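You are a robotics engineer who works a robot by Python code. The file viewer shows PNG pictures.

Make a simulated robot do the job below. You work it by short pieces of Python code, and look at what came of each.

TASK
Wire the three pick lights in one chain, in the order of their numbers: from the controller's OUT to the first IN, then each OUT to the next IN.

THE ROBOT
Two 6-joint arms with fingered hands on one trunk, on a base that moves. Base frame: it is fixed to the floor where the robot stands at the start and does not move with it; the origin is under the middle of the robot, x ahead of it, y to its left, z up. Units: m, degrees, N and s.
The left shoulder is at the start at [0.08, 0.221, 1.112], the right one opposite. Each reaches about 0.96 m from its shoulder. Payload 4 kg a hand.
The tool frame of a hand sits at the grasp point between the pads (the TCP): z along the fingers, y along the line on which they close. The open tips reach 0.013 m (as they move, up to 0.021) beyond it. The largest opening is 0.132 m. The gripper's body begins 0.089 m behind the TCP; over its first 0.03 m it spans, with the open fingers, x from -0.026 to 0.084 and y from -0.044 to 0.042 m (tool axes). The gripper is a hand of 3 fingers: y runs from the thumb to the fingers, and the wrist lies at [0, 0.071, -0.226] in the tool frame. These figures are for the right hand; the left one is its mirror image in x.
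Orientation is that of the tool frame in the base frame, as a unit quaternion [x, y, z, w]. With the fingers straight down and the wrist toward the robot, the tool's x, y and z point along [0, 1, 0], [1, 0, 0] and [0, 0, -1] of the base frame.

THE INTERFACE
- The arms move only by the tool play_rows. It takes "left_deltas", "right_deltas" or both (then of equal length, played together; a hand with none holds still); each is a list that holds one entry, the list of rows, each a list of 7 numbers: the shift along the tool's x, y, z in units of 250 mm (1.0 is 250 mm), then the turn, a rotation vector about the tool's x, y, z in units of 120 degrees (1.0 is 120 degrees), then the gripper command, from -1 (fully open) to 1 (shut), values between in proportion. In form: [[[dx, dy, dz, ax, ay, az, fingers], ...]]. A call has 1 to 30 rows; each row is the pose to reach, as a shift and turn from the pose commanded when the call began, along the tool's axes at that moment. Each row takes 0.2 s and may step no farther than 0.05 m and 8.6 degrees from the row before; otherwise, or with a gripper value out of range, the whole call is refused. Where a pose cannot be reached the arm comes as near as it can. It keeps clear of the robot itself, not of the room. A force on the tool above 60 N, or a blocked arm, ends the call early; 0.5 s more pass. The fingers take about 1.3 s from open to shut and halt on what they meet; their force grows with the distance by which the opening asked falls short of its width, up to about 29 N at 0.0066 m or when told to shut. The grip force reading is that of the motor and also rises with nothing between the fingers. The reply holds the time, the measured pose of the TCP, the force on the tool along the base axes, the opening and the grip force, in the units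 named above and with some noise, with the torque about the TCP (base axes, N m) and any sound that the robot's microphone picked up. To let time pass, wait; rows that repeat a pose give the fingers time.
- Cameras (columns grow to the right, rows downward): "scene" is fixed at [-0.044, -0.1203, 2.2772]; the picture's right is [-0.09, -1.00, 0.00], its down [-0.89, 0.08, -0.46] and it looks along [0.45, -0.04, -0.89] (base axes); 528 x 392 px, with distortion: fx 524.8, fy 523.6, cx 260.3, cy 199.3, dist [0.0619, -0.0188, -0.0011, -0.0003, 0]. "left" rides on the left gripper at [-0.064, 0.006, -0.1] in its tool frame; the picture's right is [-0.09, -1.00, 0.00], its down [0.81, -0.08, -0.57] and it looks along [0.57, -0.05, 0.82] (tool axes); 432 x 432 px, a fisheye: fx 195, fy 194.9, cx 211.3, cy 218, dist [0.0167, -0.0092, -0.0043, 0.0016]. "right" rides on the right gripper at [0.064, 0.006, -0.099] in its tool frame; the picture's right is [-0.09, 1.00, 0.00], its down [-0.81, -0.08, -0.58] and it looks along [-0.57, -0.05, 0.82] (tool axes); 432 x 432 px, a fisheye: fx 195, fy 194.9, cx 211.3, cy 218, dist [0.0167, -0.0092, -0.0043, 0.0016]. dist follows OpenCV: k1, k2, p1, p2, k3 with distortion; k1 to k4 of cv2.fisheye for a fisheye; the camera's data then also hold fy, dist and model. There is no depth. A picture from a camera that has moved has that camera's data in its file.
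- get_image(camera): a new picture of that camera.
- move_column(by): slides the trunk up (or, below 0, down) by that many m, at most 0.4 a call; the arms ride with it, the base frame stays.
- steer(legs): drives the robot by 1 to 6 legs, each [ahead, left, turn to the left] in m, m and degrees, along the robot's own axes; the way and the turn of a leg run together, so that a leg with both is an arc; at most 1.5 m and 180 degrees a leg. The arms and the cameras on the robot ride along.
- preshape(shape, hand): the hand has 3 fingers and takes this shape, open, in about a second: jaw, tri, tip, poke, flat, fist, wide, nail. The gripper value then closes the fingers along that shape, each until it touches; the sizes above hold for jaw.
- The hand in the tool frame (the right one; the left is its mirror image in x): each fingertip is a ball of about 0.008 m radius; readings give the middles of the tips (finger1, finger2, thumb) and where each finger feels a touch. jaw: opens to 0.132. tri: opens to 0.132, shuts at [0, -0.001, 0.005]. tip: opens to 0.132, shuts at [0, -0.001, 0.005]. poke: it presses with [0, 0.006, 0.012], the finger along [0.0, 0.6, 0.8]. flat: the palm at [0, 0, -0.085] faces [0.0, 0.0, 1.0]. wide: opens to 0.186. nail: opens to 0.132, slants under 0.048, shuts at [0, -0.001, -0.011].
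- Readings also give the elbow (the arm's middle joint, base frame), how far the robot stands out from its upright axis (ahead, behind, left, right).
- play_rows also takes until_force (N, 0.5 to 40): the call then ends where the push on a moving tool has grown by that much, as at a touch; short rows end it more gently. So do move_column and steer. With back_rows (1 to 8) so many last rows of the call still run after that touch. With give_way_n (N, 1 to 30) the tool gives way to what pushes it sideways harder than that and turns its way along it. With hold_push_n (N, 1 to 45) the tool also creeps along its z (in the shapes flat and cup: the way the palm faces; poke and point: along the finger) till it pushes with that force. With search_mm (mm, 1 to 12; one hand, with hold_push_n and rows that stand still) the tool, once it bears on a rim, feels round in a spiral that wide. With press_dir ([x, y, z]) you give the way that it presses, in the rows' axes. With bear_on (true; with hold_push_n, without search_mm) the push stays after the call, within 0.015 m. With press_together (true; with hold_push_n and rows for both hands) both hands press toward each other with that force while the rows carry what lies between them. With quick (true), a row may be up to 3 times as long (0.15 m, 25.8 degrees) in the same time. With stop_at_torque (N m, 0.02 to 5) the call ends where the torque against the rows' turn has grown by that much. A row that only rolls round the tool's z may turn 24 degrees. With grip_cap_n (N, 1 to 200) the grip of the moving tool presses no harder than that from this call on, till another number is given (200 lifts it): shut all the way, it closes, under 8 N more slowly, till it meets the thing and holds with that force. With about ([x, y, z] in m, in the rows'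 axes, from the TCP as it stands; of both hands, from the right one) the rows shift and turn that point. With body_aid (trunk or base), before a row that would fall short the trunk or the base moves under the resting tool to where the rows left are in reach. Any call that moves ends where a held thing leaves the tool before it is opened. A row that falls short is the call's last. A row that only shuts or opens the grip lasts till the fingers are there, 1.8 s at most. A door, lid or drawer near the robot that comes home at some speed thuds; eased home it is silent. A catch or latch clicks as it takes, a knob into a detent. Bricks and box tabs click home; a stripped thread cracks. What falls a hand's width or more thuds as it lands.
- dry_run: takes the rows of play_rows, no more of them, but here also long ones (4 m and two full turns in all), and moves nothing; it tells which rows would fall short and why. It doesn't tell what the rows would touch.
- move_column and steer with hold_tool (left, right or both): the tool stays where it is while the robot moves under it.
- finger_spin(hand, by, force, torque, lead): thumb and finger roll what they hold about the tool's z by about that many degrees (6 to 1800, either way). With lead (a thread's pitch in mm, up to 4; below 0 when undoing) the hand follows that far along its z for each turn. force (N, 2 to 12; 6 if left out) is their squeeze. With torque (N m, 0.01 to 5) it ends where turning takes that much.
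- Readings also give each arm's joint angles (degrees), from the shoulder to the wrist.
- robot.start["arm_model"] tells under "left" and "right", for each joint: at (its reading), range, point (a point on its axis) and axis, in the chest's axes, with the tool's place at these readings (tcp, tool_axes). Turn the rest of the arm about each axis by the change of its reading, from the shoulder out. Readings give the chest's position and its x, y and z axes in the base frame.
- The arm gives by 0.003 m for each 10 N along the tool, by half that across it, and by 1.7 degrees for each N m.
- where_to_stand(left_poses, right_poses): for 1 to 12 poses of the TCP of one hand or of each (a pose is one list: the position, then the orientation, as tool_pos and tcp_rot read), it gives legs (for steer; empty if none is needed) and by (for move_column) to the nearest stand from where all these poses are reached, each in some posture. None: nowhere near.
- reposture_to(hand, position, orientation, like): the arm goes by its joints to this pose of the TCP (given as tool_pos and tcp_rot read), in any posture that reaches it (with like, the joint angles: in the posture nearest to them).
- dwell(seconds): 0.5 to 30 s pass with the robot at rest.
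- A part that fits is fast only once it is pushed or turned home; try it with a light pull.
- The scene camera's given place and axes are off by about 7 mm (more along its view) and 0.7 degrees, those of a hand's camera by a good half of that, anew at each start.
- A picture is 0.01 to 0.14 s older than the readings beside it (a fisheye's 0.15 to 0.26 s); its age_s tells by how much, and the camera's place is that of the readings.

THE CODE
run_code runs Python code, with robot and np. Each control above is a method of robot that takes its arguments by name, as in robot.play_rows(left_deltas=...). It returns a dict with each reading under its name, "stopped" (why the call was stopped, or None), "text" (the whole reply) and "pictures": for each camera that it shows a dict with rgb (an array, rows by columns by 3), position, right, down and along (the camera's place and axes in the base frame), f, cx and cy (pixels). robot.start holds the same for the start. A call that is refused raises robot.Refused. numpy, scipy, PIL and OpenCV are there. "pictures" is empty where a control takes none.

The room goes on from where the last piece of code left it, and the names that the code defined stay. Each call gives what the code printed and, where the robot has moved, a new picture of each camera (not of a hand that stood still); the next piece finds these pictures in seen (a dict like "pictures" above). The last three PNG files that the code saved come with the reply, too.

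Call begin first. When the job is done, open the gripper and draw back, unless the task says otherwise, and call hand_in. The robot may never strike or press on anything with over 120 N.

Request:
begin()

```text
The code runs in /workdir/runs/start0.
clock: 0.0
left_tool_pos: [0.6894, 0.4438, 0.5795]
left_tcp_rot: [0.685, 0.686, 0.224, 0.104]
left_wrist_force: [-1.3, 0.4, 0.3]
left_ft_torque: [-0.02, -0.02, 0.01]
left_gripper_width: 0.1319
left_finger_force: 0.1
left_shape: jaw
left_fingertips: [[-0.0125, 0.0741, 0.005], [0.0118, 0.0736, 0.0052], [-0.0008, -0.0747, 0.0039]]
left_joint angles: [17.8, 36.3, 0.0, 56.9, -12.6, -102.9, -16.2]
left_elbow: [0.3213, 0.2973, 0.8278]
right_tool_pos: [0.2289, -0.2511, 1.2401]
right_tcp_rot: [0.706, 0.708, 0.0, 0.001]
right_wrist_force: [0.1, 0.4, 0.1]
right_ft_torque: [0.03, 0.0, 0.03]
right_gripper_width: 0.1319
right_finger_force: 0.1
right_shape: jaw
right_fingertips: [[0.0122, 0.0736, 0.0056], [-0.0132, 0.0738, 0.0051], [0.0006, -0.0747, 0.0041]]
right_joint angles: [8.2, 91.6, 0.0, 121.8, 5.5, 106.9, -4.7]
right_elbow: [0.4493, -0.2741, 1.1612]
trunk travel left (down, up): [-0.364, 0.476]
robot x, y, heading: [0.0013, 0.0001, -0.4]
stands out: [0.769, 0.29, 0.465, 0.331]
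chest position: [0.0034, 0.001, 1.1107]
chest axes: [[1.0, 0.0, -0.0032], [0.0, 1.0, -0.0003], [0.0032, 0.0003, 1.0]]
at 0 s; pictures: scene, right, left
```

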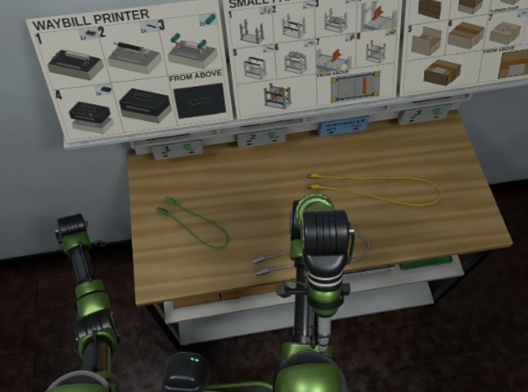

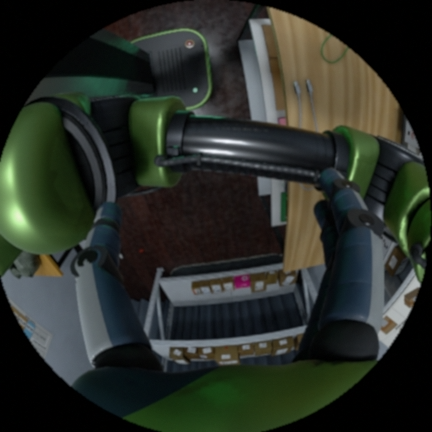

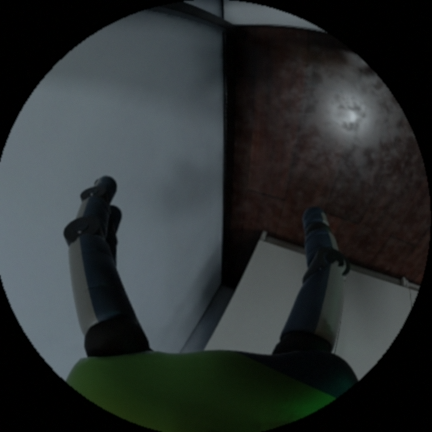

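```python
import numpy as np, cv2
from PIL import Image
s=robot.start
for k,v in s.items():
    if k not in('pictures',): print(k, v if k!='text' else '')
for k,p in s['pictures'].items():
    print(k,{a:b for a,b in p.items() if a!='rgb'})
im=s['pictures']['scene']['rgb']
Image.fromarray(im).resize((528*3,392*3),Image.BICUBIC).save('a.png')
Image.fromarray(im[90:180,130:470]).resize((340*5,90*5),Image.BICUBIC).save('b.png')
```

```text
stopped None
text 
clock 0.0
left_tool_pos [0.6894, 0.4438, 0.5795]
left_tcp_rot [0.685, 0.686, 0.224, 0.104]
left_wrist_force [-1.3, 0.4, 0.3]
left_ft_torque [-0.02, -0.02, 0.01]
left_gripper_width 0.1319
left_finger_force 0.1
left_shape jaw
left_fingertips [[-0.0125, 0.0741, 0.005], [0.0118, 0.0736, 0.0052], [-0.0008, -0.0747, 0.0039]]
left_joint angles [17.8, 36.3, 0.0, 56.9, -12.6, -102.9, -16.2]
left_elbow [0.3213, 0.2973, 0.8278]
right_tool_pos [0.2289, -0.2511, 1.2401]
right_tcp_rot [0.706, 0.708, 0.0, 0.001]
right_wrist_force [0.1, 0.4, 0.1]
right_ft_torque [0.03, 0.0, 0.03]
right_gripper_width 0.1319
right_finger_force 0.1
right_shape jaw
right_fingertips [[0.0122, 0.0736, 0.0056], [-0.0132, 0.0738, 0.0051], [0.0006, -0.0747, 0.0041]]
right_joint angles [8.2, 91.6, 0.0, 121.8, 5.5, 106.9, -4.7]
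right_elbow [0.4493, -0.2741, 1.1612]
trunk travel left (down, up) [-0.364, 0.476]
robot x, y, heading [0.0013, 0.0001, -0.4]
stands out [0.769, 0.29, 0.465, 0.331]
chest position [0.0034, 0.001, 1.1107]
chest axes [[1.0, 0.0, -0.0032], [0.0, 1.0, -0.0003], [0.0032, 0.0003, 1.0]]
arm_model {'left': {'at': [17.78, 36.3, 0.0, 56.9, -12.62, -102.86, -16.2], 'range': [[-107.0, 107.0], [-66.0, 124.0], [0.0, 0.0], [2.0, 147.0], [-164.0, 164.0], [-115.0, 115.0], [-172.0, 172.0]], 'point': [[0.0761, 0.2204, 0.1041], [0.0765, 0.2205, 0.0005], [0.1402, 0.2408, -0.09], [0.3179, 0.2977, -0.2785], [0.424, 0.3317, -0.3099], [0.6451, 0.4026, -0.2962], [0.6295, 0.4132, -0.3636]], 'axis': [[-0.0032, -0.0003, 1.0], [0.3053, -0.9523, 0.0007], [0.0, 0.0, 0.0], [0.3053, -0.9523, 0.0007], [-0.9506, -0.3048, -0.0589], [0.3102, -0.9254, -0.2175], [0.2231, -0.1515, 0.9629]], 'slides': [False, False, False, False, False, False, False], 'tcp': [0.6849, 0.4425, -0.5259], 'tool_axes': [[-0.0401, 0.9856, 0.1644], [0.8895, -0.0397, 0.4552], [0.4551, 0.1645, -0.8751]]}, 'right': {'at': [8.21, 91.62, 0.0, 121.81, 5.49, 106.93, -4.72], 'range': [[-107.0, 107.0], [-66.0, 124.0], [0.0, 0.0], [2.0, 147.0], [-164.0, 164.0], [-115.0, 115.0], [-172.0, 172.0]], 'point': [[0.0761, -0.2212, 0.1039], [0.0765, -0.2212, 0.0003], [0.1878, -0.2372, 0.0038], [0.4462, -0.2746, 0.05], [0.4176, -0.2705, 0.1621], [0.2902, -0.2523, 0.3559], [0.2455, -0.2523, 0.302]], 'axis': [[0.0032, 0.0003, -1.0], [-0.1429, -0.9897, -0.0008], [0.0, 0.0, 0.0], [-0.1429, -0.9897, -0.0008], [-0.5478, 0.0784, 0.8329], [-0.0633, -0.9966, 0.0522], [-0.6385, 0.0003, -0.7696]], 'slides': [False, False, False, False, False, False, False], 'tcp': [0.2207, -0.2522, 0.1299], 'tool_axes': [[0.0001, 1.0, 0.0003], [1.0, -0.0001, 0.0055], [0.0055, 0.0003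, -1.0]]}}
scene {'position': array([-0.044 , -0.1203,  2.2772]), 'right': array([-0.0856, -0.9963,  0.    ]), 'down': array([-0.8866,  0.0762, -0.4562]), 'along': array([ 0.4545, -0.039 , -0.8899]), 'f': 524.8, 'cx': 260.3, 'cy': 199.3, 'fy': 523.6, 'dist': array([ 0.0619, -0.0188, -0.0011, -0.0003,  0.    ]), 'model': 'radial', 'age_s': 0.05}
right {'position': array([ 0.2358, -0.1872,  1.3394]), 'right': array([ 0.9958, -0.0918, -0.0017]), 'down': array([-0.0741, -0.8148,  0.575 ]), 'along': array([-0.0542, -0.5725, -0.8181]), 'f': 195.0, 'cx': 211.3, 'cy': 218.0, 'fy': 194.9, 'dist': array([ 0.0167, -0.0092, -0.0043,  0.0016]), 'model': 'fisheye', 'age_s': 0.224}
left {'position': array([0.6508, 0.3623, 0.6604]), 'right': array([-0.8841, -0.0532, -0.4642]), 'down': array([-0.3597,  0.7116,  0.6036]), 'along': array([ 0.2981,  0.7006, -0.6483]), 'f': 195.0, 'cx': 211.3, 'cy': 218.0, 'fy': 194.9, 'dist': array([ 0.0167, -0.0092, -0.0043,  0.0016]), 'model': 'fisheye', 'age_s': 0.23}
at 0 s; pictures: a.png, b.png
```

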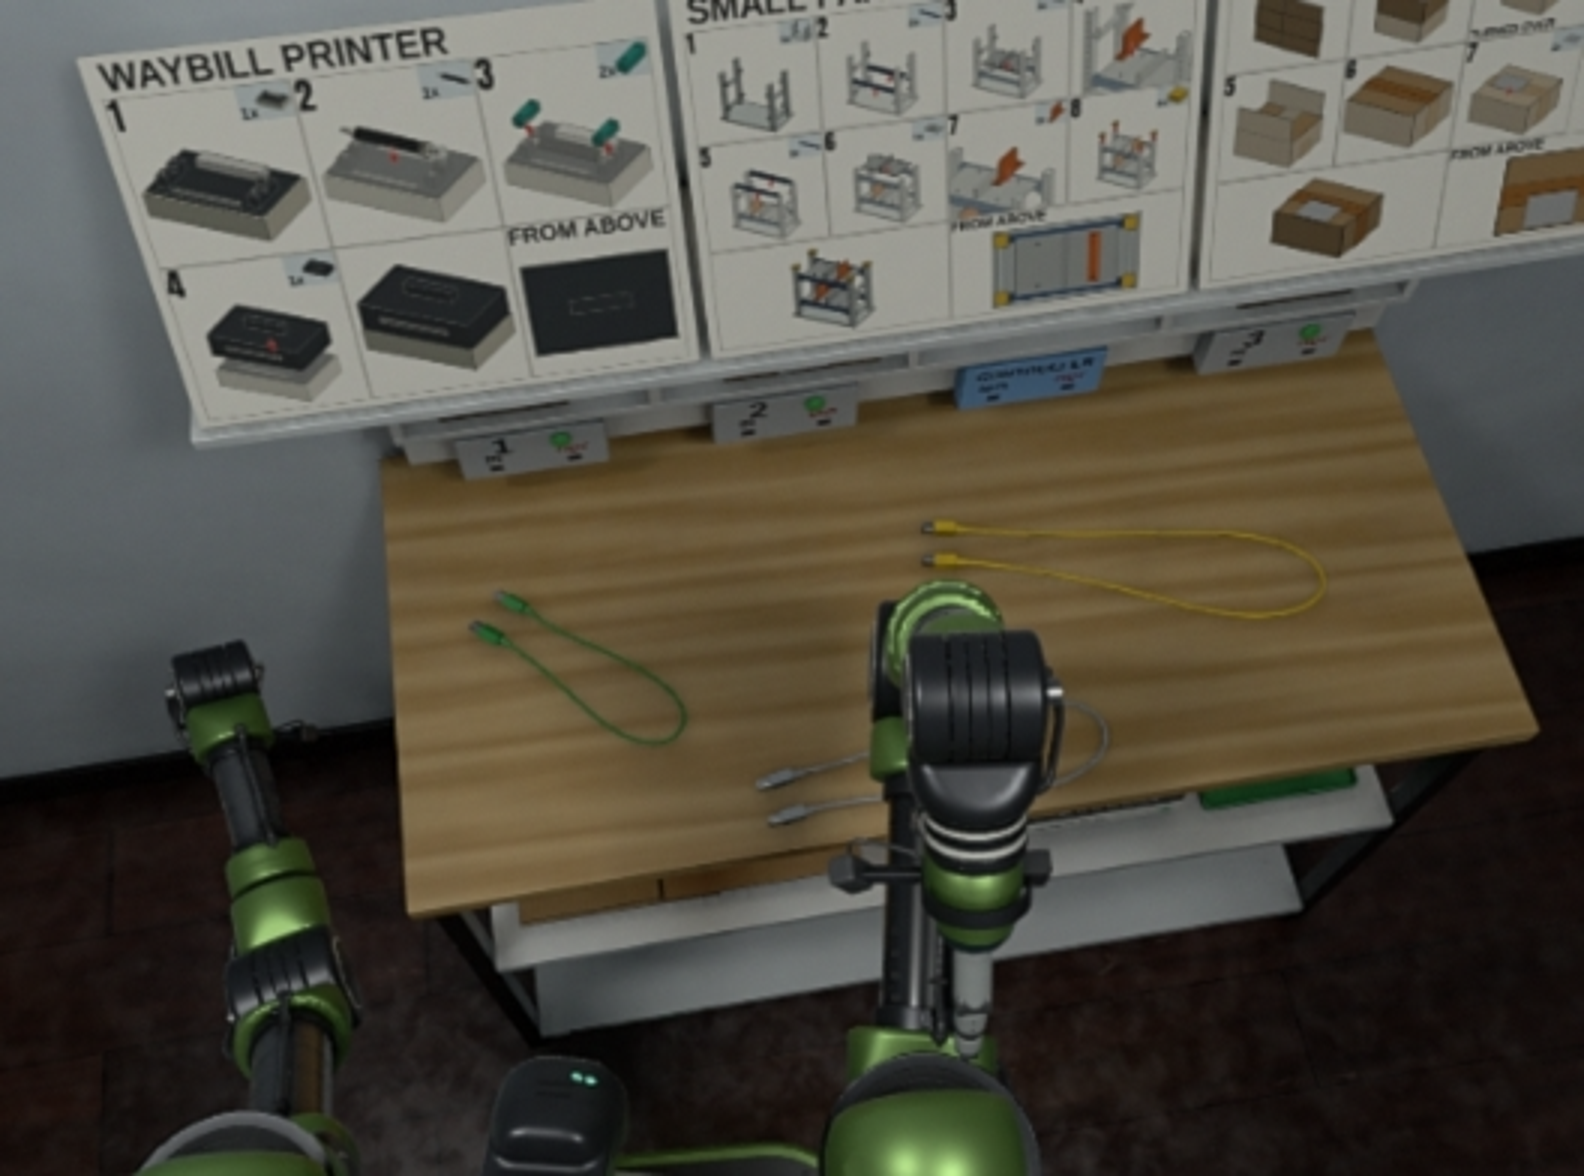

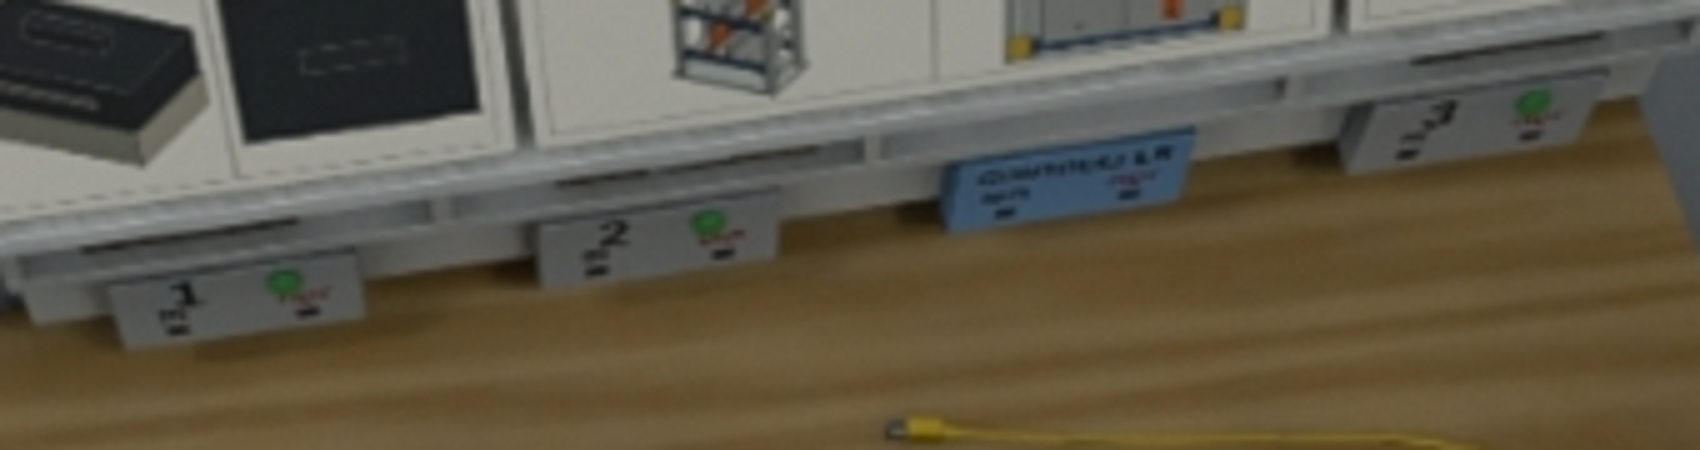

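```python
lib = r'''
import numpy as np, cv2
from PIL import Image, ImageDraw
from scipy.spatial.transform import Rotation as Rot
np.set_printoptions(precision=4, suppress=True, linewidth=160)
def camR(p): return np.stack([p['right'],p['down'],p['along']],1).astype(float)
def Kof(p): return np.array([[p['f'],0,p['cx']],[0,p['fy'],p['cy']],[0,0,1.]])
def ray(p,u,v):
    pt=np.array([[[u,v]]],float)
    if p['model']=='fisheye':
        x=(u-p['cx'])/p['f']; y=(v-p['cy'])/p['fy']; td=np.hypot(x,y); k=p['dist']; t=td
        for _ in range(20):
            t=td/(1+k[0]*t**2+k[1]*t**4+k[2]*t**6+k[3]*t**8)
        d=np.array([np.sin(t)*x/max(td,1e-9),np.sin(t)*y/max(td,1e-9),np.cos(t)])
    else:
        n=cv2.undistortPoints(pt,Kof(p),np.array(p['dist'],float))[0,0]; d=np.array([n[0],n[1],1.])
    d=camR(p)@d
    return np.array(p['position'],float),d/np.linalg.norm(d)
def proj(p,X):
    X=np.atleast_2d(np.array(X,float)); c=(X-p['position'])@camR(p)
    if p['model']=='fisheye':
        r=np.hypot(c[:,0],c[:,1]); t=np.arctan2(r,c[:,2]); k=p['dist']
        td=t*(1+k[0]*t**2+k[1]*t**4+k[2]*t**6+k[3]*t**8)
        return np.stack([p['cx']+p['f']*td*c[:,0]/np.maximum(r,1e-12),p['cy']+p['fy']*td*c[:,1]/np.maximum(r,1e-12)],1)
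    return cv2.projectPoints(c,np.zeros(3),np.zeros(3),Kof(p),np.array(p['dist'],float))[0][:,0]
def onplane(p,u,v,z=None,n=None,d0=None):
    o,d=ray(p,u,v)
    if z is not None: n=np.array([0,0,1.]); d0=z
    t=(d0-o@n)/(d@n); return o+t*d
def tri(obs):
    A=np.zeros((3,3)); b=np.zeros(3); rs=[ray(*o) for o in obs]
    for o,d in rs:
        M=np.eye(3)-np.outer(d,d); A+=M; b+=M@o
    X=np.linalg.solve(A,b)
    return X,[float(np.linalg.norm(np.cross(X-o,d))) for o,d in rs]
def crop(p,u0,v0,u1,v1,sc,name,grid=None,gain=1.0,marks=None):
    im=p['rgb'] if isinstance(p,dict) else p
    a=np.clip(im[v0:v1,u0:u1].astype(float)*gain,0,255).astype(np.uint8)
    I=Image.fromarray(a).resize((a.shape[1]*sc,a.shape[0]*sc),Image.BICUBIC); D=ImageDraw.Draw(I)
    if grid:
        for u in range(-(-u0//grid)*grid,u1,grid):
            x=(u-u0+.5)*sc; D.line([x,0,x,8],fill=(255,255,0)); D.text((x+2,8),str(u),fill=(255,255,0))
            for v in range(-(-v0//grid)*grid,v1,grid):
                y=(v-v0+.5)*sc; D.line([x-2,y,x+2,y],fill=(0,255,255)); D.line([x,y-2,x,y+2],fill=(0,255,255))
        for v in range(-(-v0//grid)*grid,v1,grid):
            y=(v-v0+.5)*sc; D.line([0,y,8,y],fill=(255,255,0)); D.text((10,y-5),str(v),fill=(255,255,0))
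    if marks is not None:
        for (u,v) in marks:
            x=(u-u0+.5)*sc;y=(v-v0+.5)*sc; D.ellipse([x-3,y-3,x+3,y+3],outline=(255,0,0))
    if name: I.save(name)
    return I
'''
open('/workdir/lib1.py','w').write(lib); exec(lib)
P0=robot.start['pictures']
crop(P0['right'],240,0,432,290,5,'a.png',20,1.3)
crop(P0['scene'],120,100,400,320,5,'b.png',20,1.3)
```

```text
at 0 s; pictures: a.png, b.png
```

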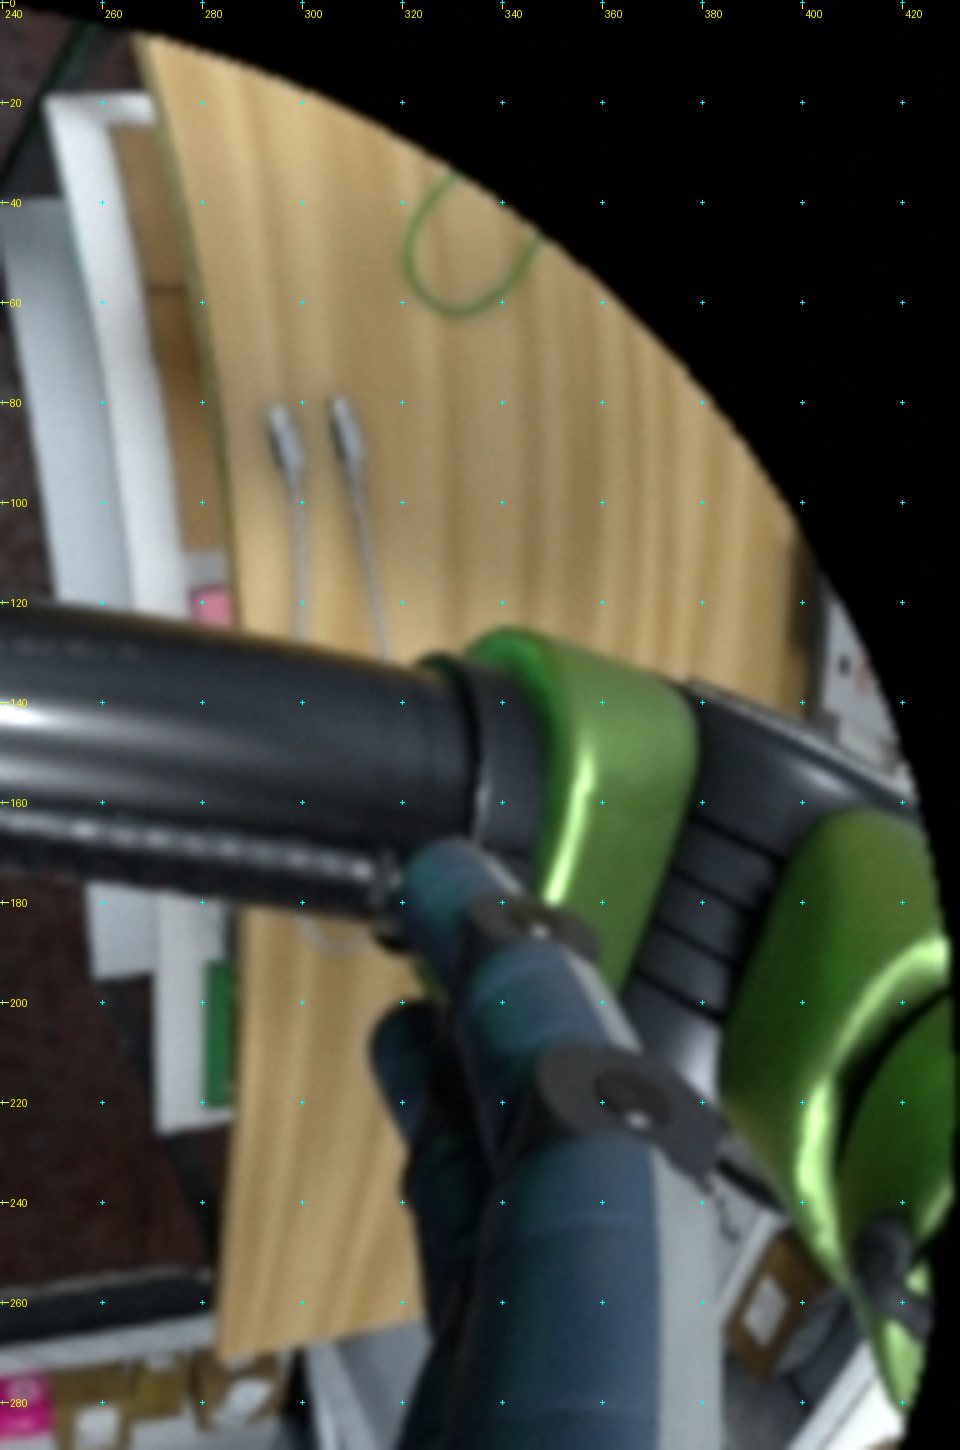

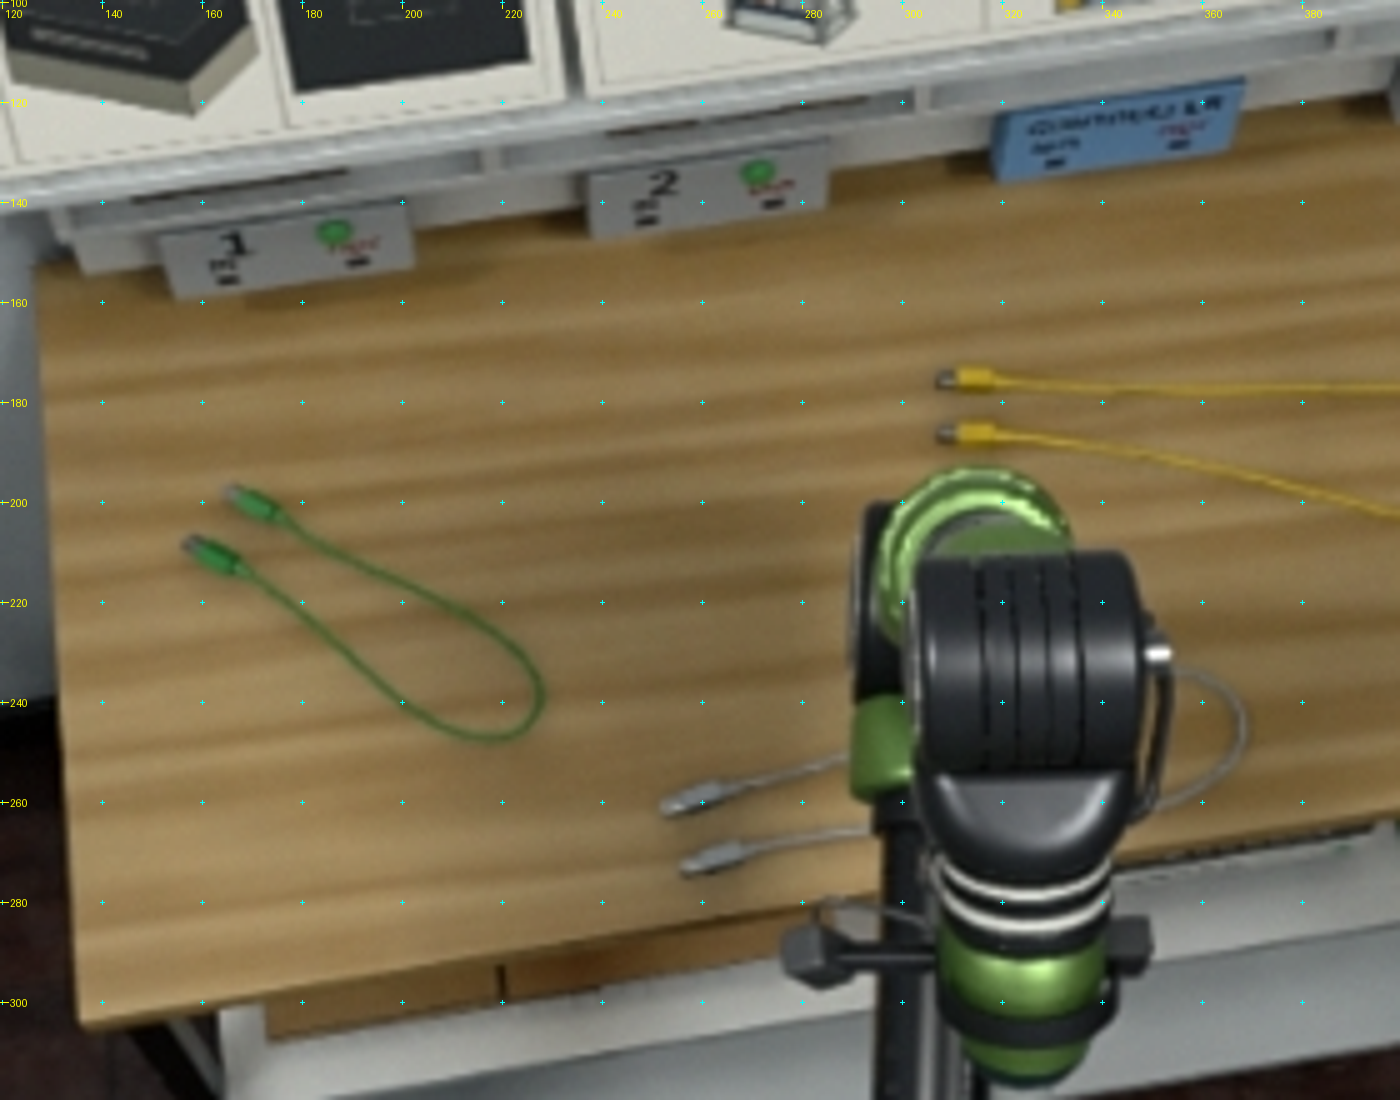

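```python
S=P0['scene'];Rr=P0['right']
print(tri([(S,252,261),(Rr,307.5,79.5)]))
print(tri([(S,256,273.5),(Rr,295,81)]))
print(tri([(S,511.5,243),(Rr,283,271)]))
print(tri([(S,274,140),(Rr,408.5,132.5)]))
for z in (0.8,0.85,0.9):
    print(z,[onplane(S,u,v,z) for u,v in [(136,304),(511.5,243),(127,152),(459,111)]])
```

```text
(array([ 0.4869, -0.1383,  0.8403]), [0.005473149842737403, 0.005473149842737609])
(array([ 0.4388, -0.1475,  0.8684]), [0.004268017695693521, 0.0042680176956933135])
(array([ 0.5179, -0.9471,  0.7544]), [0.002371444806123224, 0.0023714448061230857])
(array([ 0.867 , -0.2323,  0.894 ]), [0.009456955947729455, 0.009456955947729476])
0.8 [array([0.4052, 0.1973, 0.8   ]), array([ 0.4986, -0.9223,  0.8   ]), array([0.9231, 0.2382, 0.8   ]), array([ 0.9911, -0.8922,  0.8   ])]
0.85 [array([0.39  , 0.1865, 0.85  ]), array([ 0.4803, -0.8952,  0.85  ]), array([0.8904, 0.226 , 0.85  ]), array([ 0.9561, -0.866 ,  0.85  ])]
0.9 [array([0.3748, 0.1758, 0.9   ]), array([ 0.4619, -0.868 ,  0.9   ]), array([0.8577, 0.2139, 0.9   ]), array([ 0.9211, -0.8399,  0.9   ])]
at 0 s; pictures: none, as the robot has not moved
```

```python
lib2 = r'''
ST={'last':robot.start}
GR={'left':-1.0,'right':-1.0}
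def upd(r):
    ST['last']=r; return r
def pose(h,r=None):
    r=r or ST['last']
    return np.array(r[h+'_tool_pos'],float),Rot.from_quat(r[h+'_tcp_rot']).as_matrix()
def mkrows(p0,R0,way,g0,step=0.04,ang=7.5):
    """way: list of (p,R,g); returns rows relative to p0,R0"""
    rows=[];pa,Ra,ga=p0,R0,g0
    for (p,R,g) in way:
        p=pa if p is None else np.array(p,float); R=Ra if R is None else R; g=ga if g is None else g
        rv=Rot.from_matrix(Ra.T@R).as_rotvec()
        n=max(1,int(np.ceil(np.linalg.norm(p-pa)/step-1e-6)),int(np.ceil(np.degrees(np.linalg.norm(rv))/ang-1e-6)))
        for i in range(1,n+1):
            s=i/n; pi=pa+s*(p-pa); Ri=Ra@Rot.from_rotvec(rv*s).as_matrix()
            rows.append(list(R0.T@(pi-p0)/0.25)+list(np.degrees(Rot.from_matrix(R0.T@Ri).as_rotvec())/120)+[float(g)])
        pa,Ra,ga=p,R,g
    return [[float(x) for x in r] for r in rows]
def brief(h,r=None):
    r=r or ST['last']
    print(h,'t',r.get('clock'),'pos',r[h+'_tool_pos'],'q',r[h+'_tcp_rot'],'F',r[h+'_wrist_force'],'T',r[h+'_ft_torque'],'w',r[h+'_gripper_width'],'gf',r[h+'_finger_force'],'J',r[h+'_joint angles'],'stopped:',r['stopped'])
def go(h,p=None,R=None,g=None,step=0.04,ang=7.5,way=None,hold=0,quiet=False,**kw):
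    p0,R0=pose(h)
    way=way or [(p,R,g)]
    rows=mkrows(p0,R0,way,GR[h],step,ang)
    rows+= [rows[-1]]*hold
    if len(rows)>30: raise ValueError('too many rows %d'%len(rows))
    r=upd(robot.play_rows(**{h+'_deltas':[rows]},**kw)); GR[h]=rows[-1][6]
    if not quiet: brief(h)
    return r
def dry(h,p=None,R=None,way=None,step=0.04,ang=7.5):
    p0,R0=pose(h)
    rows=mkrows(p0,R0,way or [(p,R,None)],GR[h],step,ang)
    if len(rows)>30: rows=mkrows(p0,R0,way or [(p,R,None)],GR[h],step*2.5,ang*2.5)
    r=robot.dry_run(**{h+'_deltas':[rows]}); print(r['text']); return r
def Rz(a): return Rot.from_euler('z',a,degrees=True).as_matrix()
def Ry(a): return Rot.from_euler('y',a,degrees=True).as_matrix()
def Rx(a): return Rot.from_euler('x',a,degrees=True).as_matrix()
def ori(h,yaw=0,pitch=0,roll=0):
    """camera behind, looking toward heading yaw; pitch tilts the fingers forward"""
    B=np.diag([-1.,1,-1]) if h=='right' else np.diag([1.,-1,-1])
    return Rz(yaw)@Rx(roll)@Ry(-pitch)@B
def quat(R): return [float(x) for x in Rot.from_matrix(R).as_quat()]
def snap(c):
    r=robot.get_image(camera=c); return r['pictures'][c]
def gw(w): return float(np.clip(1-2*w/0.132,-1,1))
'''
open('/workdir/lib2.py','w').write(lib2); exec(lib2)
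print(ori('right',0,30))
r=dry('right',[0.5,-0.35,1.15],ori('right',4,0))
print({k:v for k,v in r.items() if k!='text'})
r=dry('right',[0.5,-0.35,1.15],ori('right',4,30))
```

```text
[[-0.866  0.     0.5  ]
 [ 0.     1.     0.   ]
 [-0.5    0.    -0.866]]
right hand would fall short: row 3, 4, 5, 6, 7, 8, 9, 10, 11, 12, 13 (row 3: joint 5 at its end (1 is at the shoulder); short by 0.021 m and 6.0 degrees; the last pose is in reach with the trunk moved by 0.45 m; with body_aid the robot looks for a place from which the rows are in reach)
right fingertips at the last pose, as now bent (base frame): [[0.481, -0.278, 1.145], [0.505, -0.277, 1.145], [0.503, -0.426, 1.145]]
{'stopped': None, 'right hand would fall short': 'row 3, 4, 5, 6, 7, 8, 9, 10, 11, 12, 13 (row 3: joint 5 at its end (1 is at the shoulder); short by 0.021 m and 6.0 degrees; the last pose is in reach with the trunk moved by 0.45 m; with body_aid the robot looks for a place from which the rows are in reach)', 'right fingertips at the last pose, as now bent (base frame)': [[0.481, -0.278, 1.145], [0.505, -0.277, 1.145], [0.503, -0.426, 1.145]], 'pictures': {}}
right hand would fall short: row 3, 4, 5, 6, 7, 8, 9, 10, 11, 12, 13 (row 3: joint 5 at its end (1 is at the shoulder); short by 0.024 m and 7.0 degrees; the last pose is in reach with the trunk moved by 0.3 m; with body_aid the robot looks for a place from which the rows are in reach)
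right fingertips at the last pose, as now bent (base frame): [[0.485, -0.278, 1.139], [0.506, -0.277, 1.151], [0.505, -0.426, 1.146]]
at 0 s; pictures: scene
```

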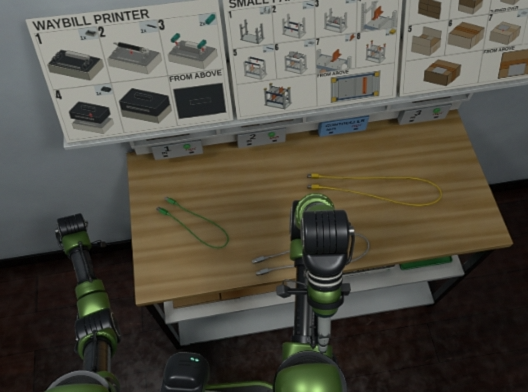

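```python
lib3 = r'''
from scipy.optimize import least_squares
AM=robot.start['arm_model']
def fk_chest(h,q):
    m=AM[h]; R=np.eye(3); t=np.zeros(3); pts=[]
    for i in range(7):
        a=np.array(m['axis'][i]); c=np.array(m['point'][i])
        pts.append(R@c+t)
        if np.linalg.norm(a)<.5: continue
        Ri=Rot.from_rotvec(a/np.linalg.norm(a)*np.radians(q[i]-m['at'][i])).as_matrix()
        t=R@(c-Ri@c)+t; R=R@Ri
    return R@np.array(m['tcp'])+t, R@np.array(m['tool_axes']).T, np.array(pts)
def chest(r=None):
    r=r or ST['last']; return np.array(r['chest position'],float),np.array(r['chest axes'],float).T
def fk(h,q,ch=None):
    c,C=ch or chest(); p,R,pts=fk_chest(h,q); return C@p+c,C@R,pts@C.T+c
IDX=[0,1,3,4,5,6]
def ik(h,p,R,q0,ch=None):
    ch=ch or chest(); rg=np.array(AM[h]['range'])[IDX]
    def full(x):
        q=np.zeros(7); q[IDX]=x; return q
    def f(x):
        pp,RR,_=fk(h,full(x),ch); return np.r_[(pp-p)*10,Rot.from_matrix(R.T@RR).as_rotvec()]
    x0=np.clip(np.array(q0,float)[IDX],rg[:,0]+.1,rg[:,1]-.1)
    s=least_squares(f,x0,bounds=(rg[:,0],rg[:,1]),max_nfev=60)
    return full(s.x),float(np.linalg.norm(s.fun))
def ikall(h,p,R,ch=None,n=14):
    rng=np.random.default_rng(0); rg=np.array(AM[h]['range']); out=[]
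    for i in range(n):
        q0=rg[:,0]+(rg[:,1]-rg[:,0])*(0.1+0.8*rng.random(7))
        q,e=ik(h,np.array(p,float),R,q0,ch)
        if e<2e-3 and not any(np.abs(q-o).max()<2 for o in out): out.append(q)
    return out
def chat(x,y,z,yaw=0): return (np.array([x,y,z],float),Rz(yaw))
'''
open('/workdir/lib3.py','w').write(lib3); exec(lib3)
for h in('left','right'):
    print(fk(h,robot.start[h+'_joint angles'])[0],robot.start[h+'_tool_pos'])
for z in (1.11,1.3,1.45,1.58):
    for pit in (0,30,50):
        for p in ([0.5,-0.3,0.86],[0.8,-0.3,0.92]):
            print(z,pit,p,[np.round(q).tolist() for q in ikall('right',p,ori('right',4,pit),chat(0.05,0,z))])
```

```text
[0.6864 0.4434 0.5824] [0.6894, 0.4438, 0.5795]
[ 0.2245 -0.2512  1.24  ] [0.2289, -0.2511, 1.2401]
1.11 0 [0.5, -0.3, 0.86] []
1.11 0 [0.8, -0.3, 0.92] [[1.0, 66.0, 0.0, 56.0, 137.0, 111.0, 65.0], [1.0, 66.0, 0.0, 56.0, -43.0, -111.0, -115.0]]
1.11 30 [0.5, -0.3, 0.86] []
1.11 30 [0.8, -0.3, 0.92] [[2.0, 47.0, 0.0, 91.0, 142.0, 102.0, 75.0], [2.0, 47.0, 0.0, 91.0, -38.0, -102.0, -105.0]]
1.11 50 [0.5, -0.3, 0.86] []
1.11 50 [0.8, -0.3, 0.92] [[2.0, 35.0, 0.0, 105.0, 145.0, 88.0, 87.0], [2.0, 35.0, 0.0, 105.0, -35.0, -88.0, -93.0]]
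1.3 0 [0.5, -0.3, 0.86] [[1.0, 4.0, 0.0, 120.0, 136.0, 112.0, 64.0], [1.0, 4.0, 0.0, 120.0, -44.0, -112.0, -116.0]]
1.3 0 [0.8, -0.3, 0.92] [[1.0, 54.0, 0.0, 48.0, 140.0, 96.0, 79.0], [1.0, 54.0, 0.0, 48.0, -40.0, -96.0, -101.0]]
1.3 30 [0.5, -0.3, 0.86] [[4.0, -16.0, 0.0, 133.0, 144.0, 84.0, 86.0], [4.0, -16.0, 0.0, 133.0, -36.0, -84.0, -94.0]]
1.3 30 [0.8, -0.3, 0.92] [[2.0, 32.0, 0.0, 83.0, 143.0, 83.0, 89.0], [2.0, 32.0, 0.0, 83.0, -37.0, -83.0, -91.0]]
1.3 50 [0.5, -0.3, 0.86] [[6.0, -28.0, 0.0, 133.0, 141.0, 58.0, 106.0], [6.0, -28.0, 0.0, 133.0, -39.0, -58.0, -74.0]]
1.3 50 [0.8, -0.3, 0.92] [[2.0, 21.0, 0.0, 93.0, 141.0, 66.0, 103.0], [2.0, 21.0, 0.0, 93.0, -39.0, -66.0, -77.0]]
1.45 0 [0.5, -0.3, 0.86] [[1.0, -2.0, 0.0, 100.0, 140.0, 93.0, 81.0], [1.0, -2.0, 0.0, 100.0, -40.0, -93.0, -99.0]]
1.45 0 [0.8, -0.3, 0.92] []
1.45 30 [0.5, -0.3, 0.86] [[4.0, -19.0, 0.0, 111.0, 139.0, 64.0, 103.0], [4.0, -19.0, 0.0, 111.0, -41.0, -64.0, -77.0]]
1.45 30 [0.8, -0.3, 0.92] [[2.0, 28.0, 0.0, 64.0, 139.0, 65.0, 104.0], [2.0, 28.0, 0.0, 64.0, -41.0, -65.0, -76.0]]
1.45 50 [0.5, -0.3, 0.86] [[6.0, -27.0, 0.0, 107.0, 125.0, 40.0, 130.0], [6.0, -27.0, 0.0, 107.0, -55.0, -41.0, -50.0]]
1.45 50 [0.8, -0.3, 0.92] [[2.0, 18.0, 0.0, 71.0, 130.0, 49.0, 123.0], [2.0, 18.0, 0.0, 71.0, -50.0, -49.0, -57.0]]
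1.58 0 [0.5, -0.3, 0.86] [[1.0, 1.0, 0.0, 74.0, 139.0, 76.0, 95.0], [1.0, 1.0, 0.0, 74.0, -41.0, -76.0, -85.0]]
1.58 0 [0.8, -0.3, 0.92] []
1.58 30 [0.5, -0.3, 0.86] [[4.0, -14.0, 0.0, 84.0, 128.0, 48.0, 122.0], [4.0, -14.0, 0.0, 84.0, -52.0, -48.0, -58.0]]
1.58 30 [0.8, -0.3, 0.92] []
1.58 50 [0.5, -0.3, 0.86] [[6.0, -18.0, 0.0, 77.0, 98.0, 32.0, 163.0], [6.0, -18.0, 0.0, 77.0, -82.0, -32.0, -17.0]]
1.58 50 [0.8, -0.3, 0.92] [[2.0, 31.0, 0.0, 26.0, 96.0, 35.0, 167.0], [2.0, 31.0, 0.0, 26.0, -84.0, -35.0, -13.0]]
at 0 s; pictures: none, as the robot has not moved
```

```python
for z in (0.95,1.0,1.1,1.2,1.3):
    print(z,[onplane(S,u,v,z) for u,v in [(65,147),(300,113),(527,85)]])
for z in (1.3,1.4,1.5,1.6):
    print(z,[onplane(S,u,v,z) for u,v in [(26,19)]])
print(fk('left',robot.start['left_joint angles'])[2])
crop(P0['left'],0,0,432,432,2,'a.png',None,1.6)
```

```text
0.95 [array([0.8573, 0.3838, 0.95  ]), array([ 0.9231, -0.3267,  0.95  ]), array([ 0.9643, -1.0475,  0.95  ])]
1.0 [array([0.8233, 0.3648, 1.    ]), array([ 0.8867, -0.3189,  1.    ]), array([ 0.9263, -1.0125,  1.    ])]
1.1 [array([0.7554, 0.3268, 1.1   ]), array([ 0.8138, -0.3034,  1.1   ]), array([ 0.8503, -0.9427,  1.1   ])]
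1.2 [array([0.6875, 0.2888, 1.2   ]), array([ 0.7409, -0.2878,  1.2   ]), array([ 0.7743, -0.8728,  1.2   ])]
1.3 [array([0.6196, 0.2508, 1.3   ]), array([ 0.6681, -0.2723,  1.3   ]), array([ 0.6984, -0.803 ,  1.3   ])]
1.3 [array([1.0073, 0.3738, 1.3   ])]
1.4 [array([0.8997, 0.3232, 1.4   ])]
1.5 [array([0.7921, 0.2727, 1.5   ])]
1.6 [array([0.6846, 0.2221, 1.6   ])]
[[0.0798 0.2214 1.2145]
 [0.0799 0.2215 1.1109]
 [0.1433 0.2418 1.0202]
 [0.3204 0.2987 0.8311]
 [0.4264 0.3327 0.7993]
 [0.6475 0.4037 0.8123]
 [0.6316 0.4142 0.745 ]]
at 0 s; pictures: a.png
```

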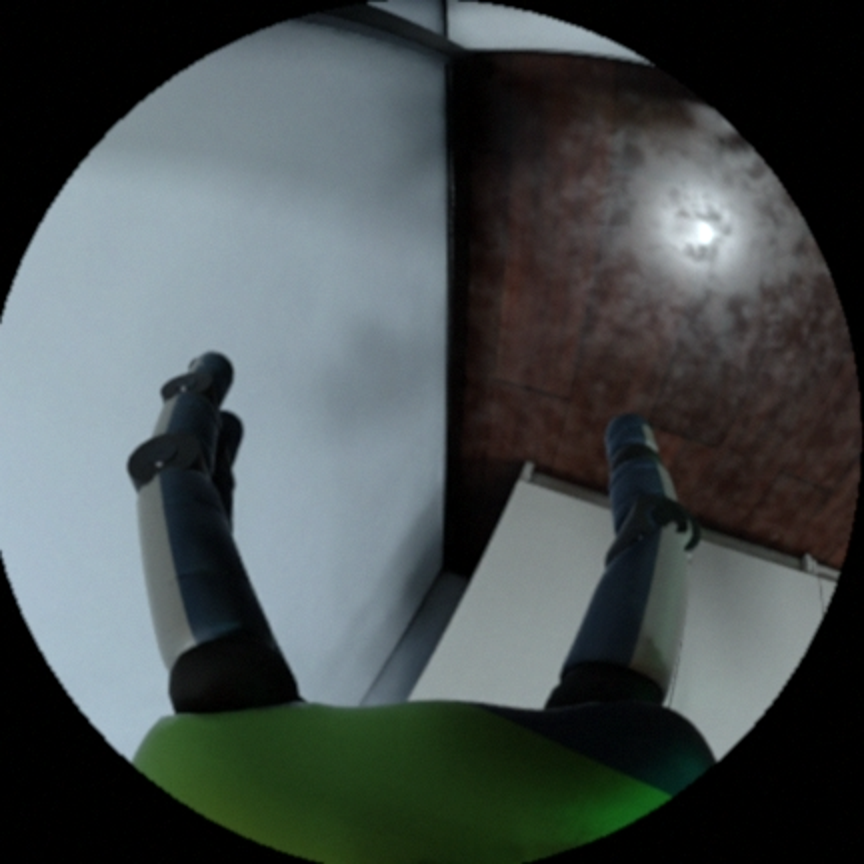

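```python
pL,RL=pose('left')
r=dry('left',[0.58,0.46,0.53],RL)
```

```text
every row is in reach
left fingertips at the last pose, as now bent (base frame): [[0.647, 0.445, 0.559], [0.646, 0.469, 0.563], [0.513, 0.463, 0.495]]
at 0 s; pictures: scene
```

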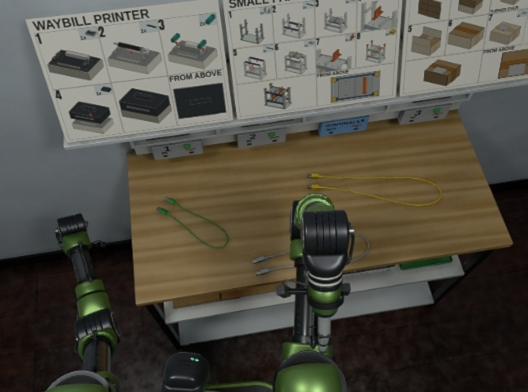

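```python
go('left',[0.58,0.46,0.53],RL)
r=upd(robot.move_column(by=0.3)); print(r['text'])
for pit in (20,40):
  print([np.round(q).tolist() for q in ikall('right',[0.5,-0.33,1.1],ori('right',4,pit))])
```

```text
left t 2.5 pos [0.5778, 0.4598, 0.53] q [0.685, 0.686, 0.224, 0.104] F [-0.6, -0.4, -0.1] T [-0.01, -0.01, 0.02] w 0.1319 gf 0.1 J [23.5, 18.3, 0.0, 77.2, -13.7, -103.9, -22.5] stopped: None
clock: 6.9
left_tool_pos: [0.5769, 0.4603, 0.8289]
left_tcp_rot: [0.685, 0.686, 0.223, 0.104]
left_wrist_force: [1.1, 0.0, -0.7]
left_ft_torque: [-0.04, 0.01, -0.02]
left_gripper_width: 0.1319
left_finger_force: 0.1
left_shape: jaw
left_fingertips: [[-0.0125, 0.0741, 0.005], [0.0118, 0.0736, 0.0052], [-0.0008, -0.0747, 0.0039]]
left_joint angles: [23.6, 18.2, 0.0, 77.3, -13.7, -103.9, -22.6]
left_elbow: [0.2197, 0.2834, 1.0631]
right_tool_pos: [0.2288, -0.2509, 1.5399]
right_tcp_rot: [0.706, 0.708, -0.001, 0.0]
right_wrist_force: [0.0, 0.4, -0.3]
right_ft_torque: [-0.01, -0.02, 0.02]
right_gripper_width: 0.1319
right_finger_force: 0.1
right_shape: jaw
right_fingertips: [[0.0122, 0.0736, 0.0056], [-0.0132, 0.0738, 0.0051], [0.0006, -0.0747, 0.0041]]
right_joint angles: [8.2, 91.7, 0.0, 121.8, 5.5, 106.9, -4.7]
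right_elbow: [0.4494, -0.2751, 1.4593]
trunk travel left (down, up): [-0.664, 0.176]
robot x, y, heading: [0.0013, 0.0001, -0.4]
stands out: [0.657, 0.29, 0.484, 0.33]
chest position: [0.0037, 0.0012, 1.4109]
chest axes: [[1.0, 0.0, -0.0028], [0.0, 1.0, -0.0004], [0.0028, 0.0004, 1.0]]
[[8.0, 12.0, 0.0, 133.0, 142.0, 112.0, 60.0], [8.0, 12.0, 0.0, 133.0, -38.0, -112.0, -120.0]]
[[10.0, -2.0, 0.0, 142.0, 150.0, 92.0, 76.0], [10.0, -2.0, 0.0, 142.0, -30.0, -92.0, -104.0]]
at 7 s; pictures: scene, right, left
```

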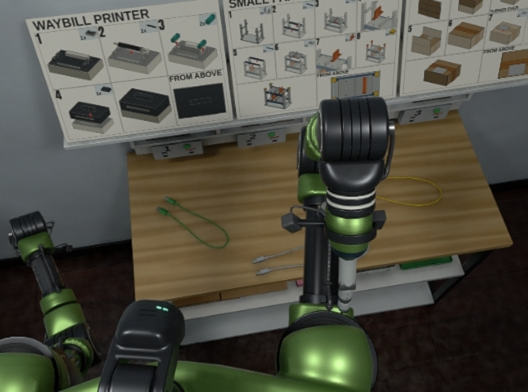

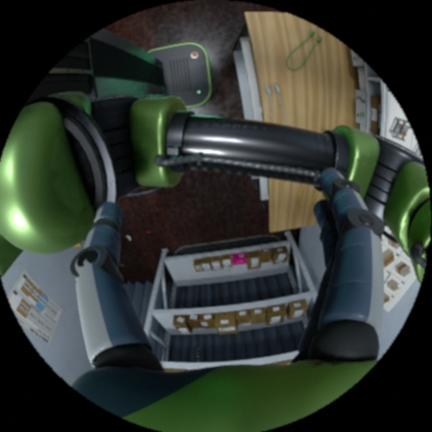

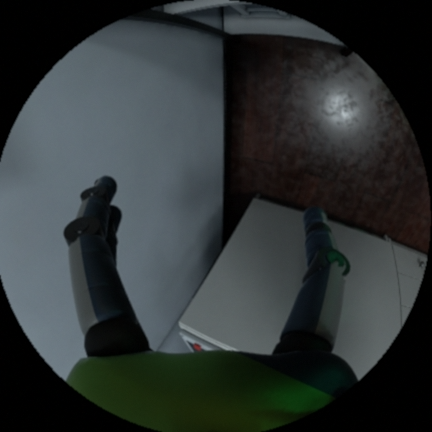

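```python
P1=seen
p=[0.48,-0.35,1.08];R=ori('right',4,35)
qs=ikall('right',p,R);print(qs)
q0=np.array(ST['last']['right_joint angles'])
for q in qs:
    print('---')
    for s in np.linspace(0,1,9):
        pp,RR,pts=fk('right',q0+s*(q-q0)); print(pp,pts[3],pts[5])
```

```text
[array([ 14.4648,  -2.9615,   0.    , 141.254 , 151.8865,  93.2051,  71.1739]), array([  14.4329,   -2.9685,    0.    ,  141.2624,  -28.1425,  -93.218 , -108.806 ])]
---
[ 0.2245 -0.251   1.5406] [ 0.45   -0.2733  1.4603] [ 0.2945 -0.2509  1.7664]
[ 0.2416 -0.3289  1.5097] [ 0.4513 -0.2787  1.3826] [ 0.3476 -0.2622  1.7103]
[ 0.2757 -0.4009  1.4823] [ 0.4369 -0.2814  1.3062] [ 0.3876 -0.2729  1.6466]
[ 0.3262 -0.4581  1.4468] [ 0.4073 -0.2809  1.2342] [ 0.4134 -0.282   1.5782]
[ 0.3854 -0.4927  1.3948] [ 0.364  -0.2769  1.1697] [ 0.4251 -0.289   1.5081]
[ 0.4412 -0.4992  1.3241] [ 0.3088 -0.2691  1.1155] [ 0.4229 -0.2935  1.4392]
[ 0.4808 -0.4754  1.2398] [ 0.2441 -0.2575  1.0739] [ 0.4079 -0.295   1.3741]
[ 0.4947 -0.4235  1.1535] [ 0.173  -0.2426  1.0465] [ 0.3817 -0.2933  1.3154]
[ 0.48 -0.35  1.08] [ 0.0983 -0.2246  1.0347] [ 0.346  -0.2885  1.2648]
---
[ 0.2245 -0.251   1.5406] [ 0.45   -0.2733  1.4603] [ 0.2945 -0.2509  1.7664]
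[ 0.1669 -0.2109  1.5668] [ 0.4513 -0.2787  1.3826] [ 0.3476 -0.2622  1.7103]
[ 0.1714 -0.177   1.6422] [ 0.4369 -0.2814  1.3062] [ 0.3875 -0.2729  1.6466]
[ 0.2565 -0.1679  1.7134] [ 0.4073 -0.2809  1.2342] [ 0.4134 -0.282   1.5782]
[ 0.3996 -0.1929  1.7226] [ 0.364  -0.2768  1.1697] [ 0.425  -0.289   1.5081]
[ 0.5442 -0.246   1.6365] [ 0.3087 -0.269   1.1155] [ 0.4229 -0.2935  1.4392]
[ 0.6261 -0.3067  1.4645] [ 0.2441 -0.2575  1.0738] [ 0.4079 -0.2949  1.3741]
[ 0.6039 -0.3483  1.2564] [ 0.1729 -0.2425  1.0465] [ 0.3817 -0.2933  1.3153]
[ 0.48 -0.35  1.08] [ 0.0983 -0.2246  1.0347] [ 0.346  -0.2884  1.2648]
at 7 s; pictures: none, as the robot has not moved
```

```python
r=upd(robot.reposture_to(hand='right',position=p,orientation=quat(R),like=[float(x) for x in qs[0]])); brief('right')
a=snap('right'); V=[a]
crop(a,0,0,432,432,3,'a.png',None,1.3)
```

```text
right t 11.8 pos [0.4808, -0.35, 1.0793] q [-0.035, 0.953, 0.012, 0.299] F [0.4, 0.0, -0.3] T [-0.02, -0.01, 0.02] w 0.1319 gf 0.0 J [14.6, -3.0, 0.0, 141.6, 152.2, 93.4, 70.9] stopped: None
at 12 s; pictures: scene, right, a.png
```

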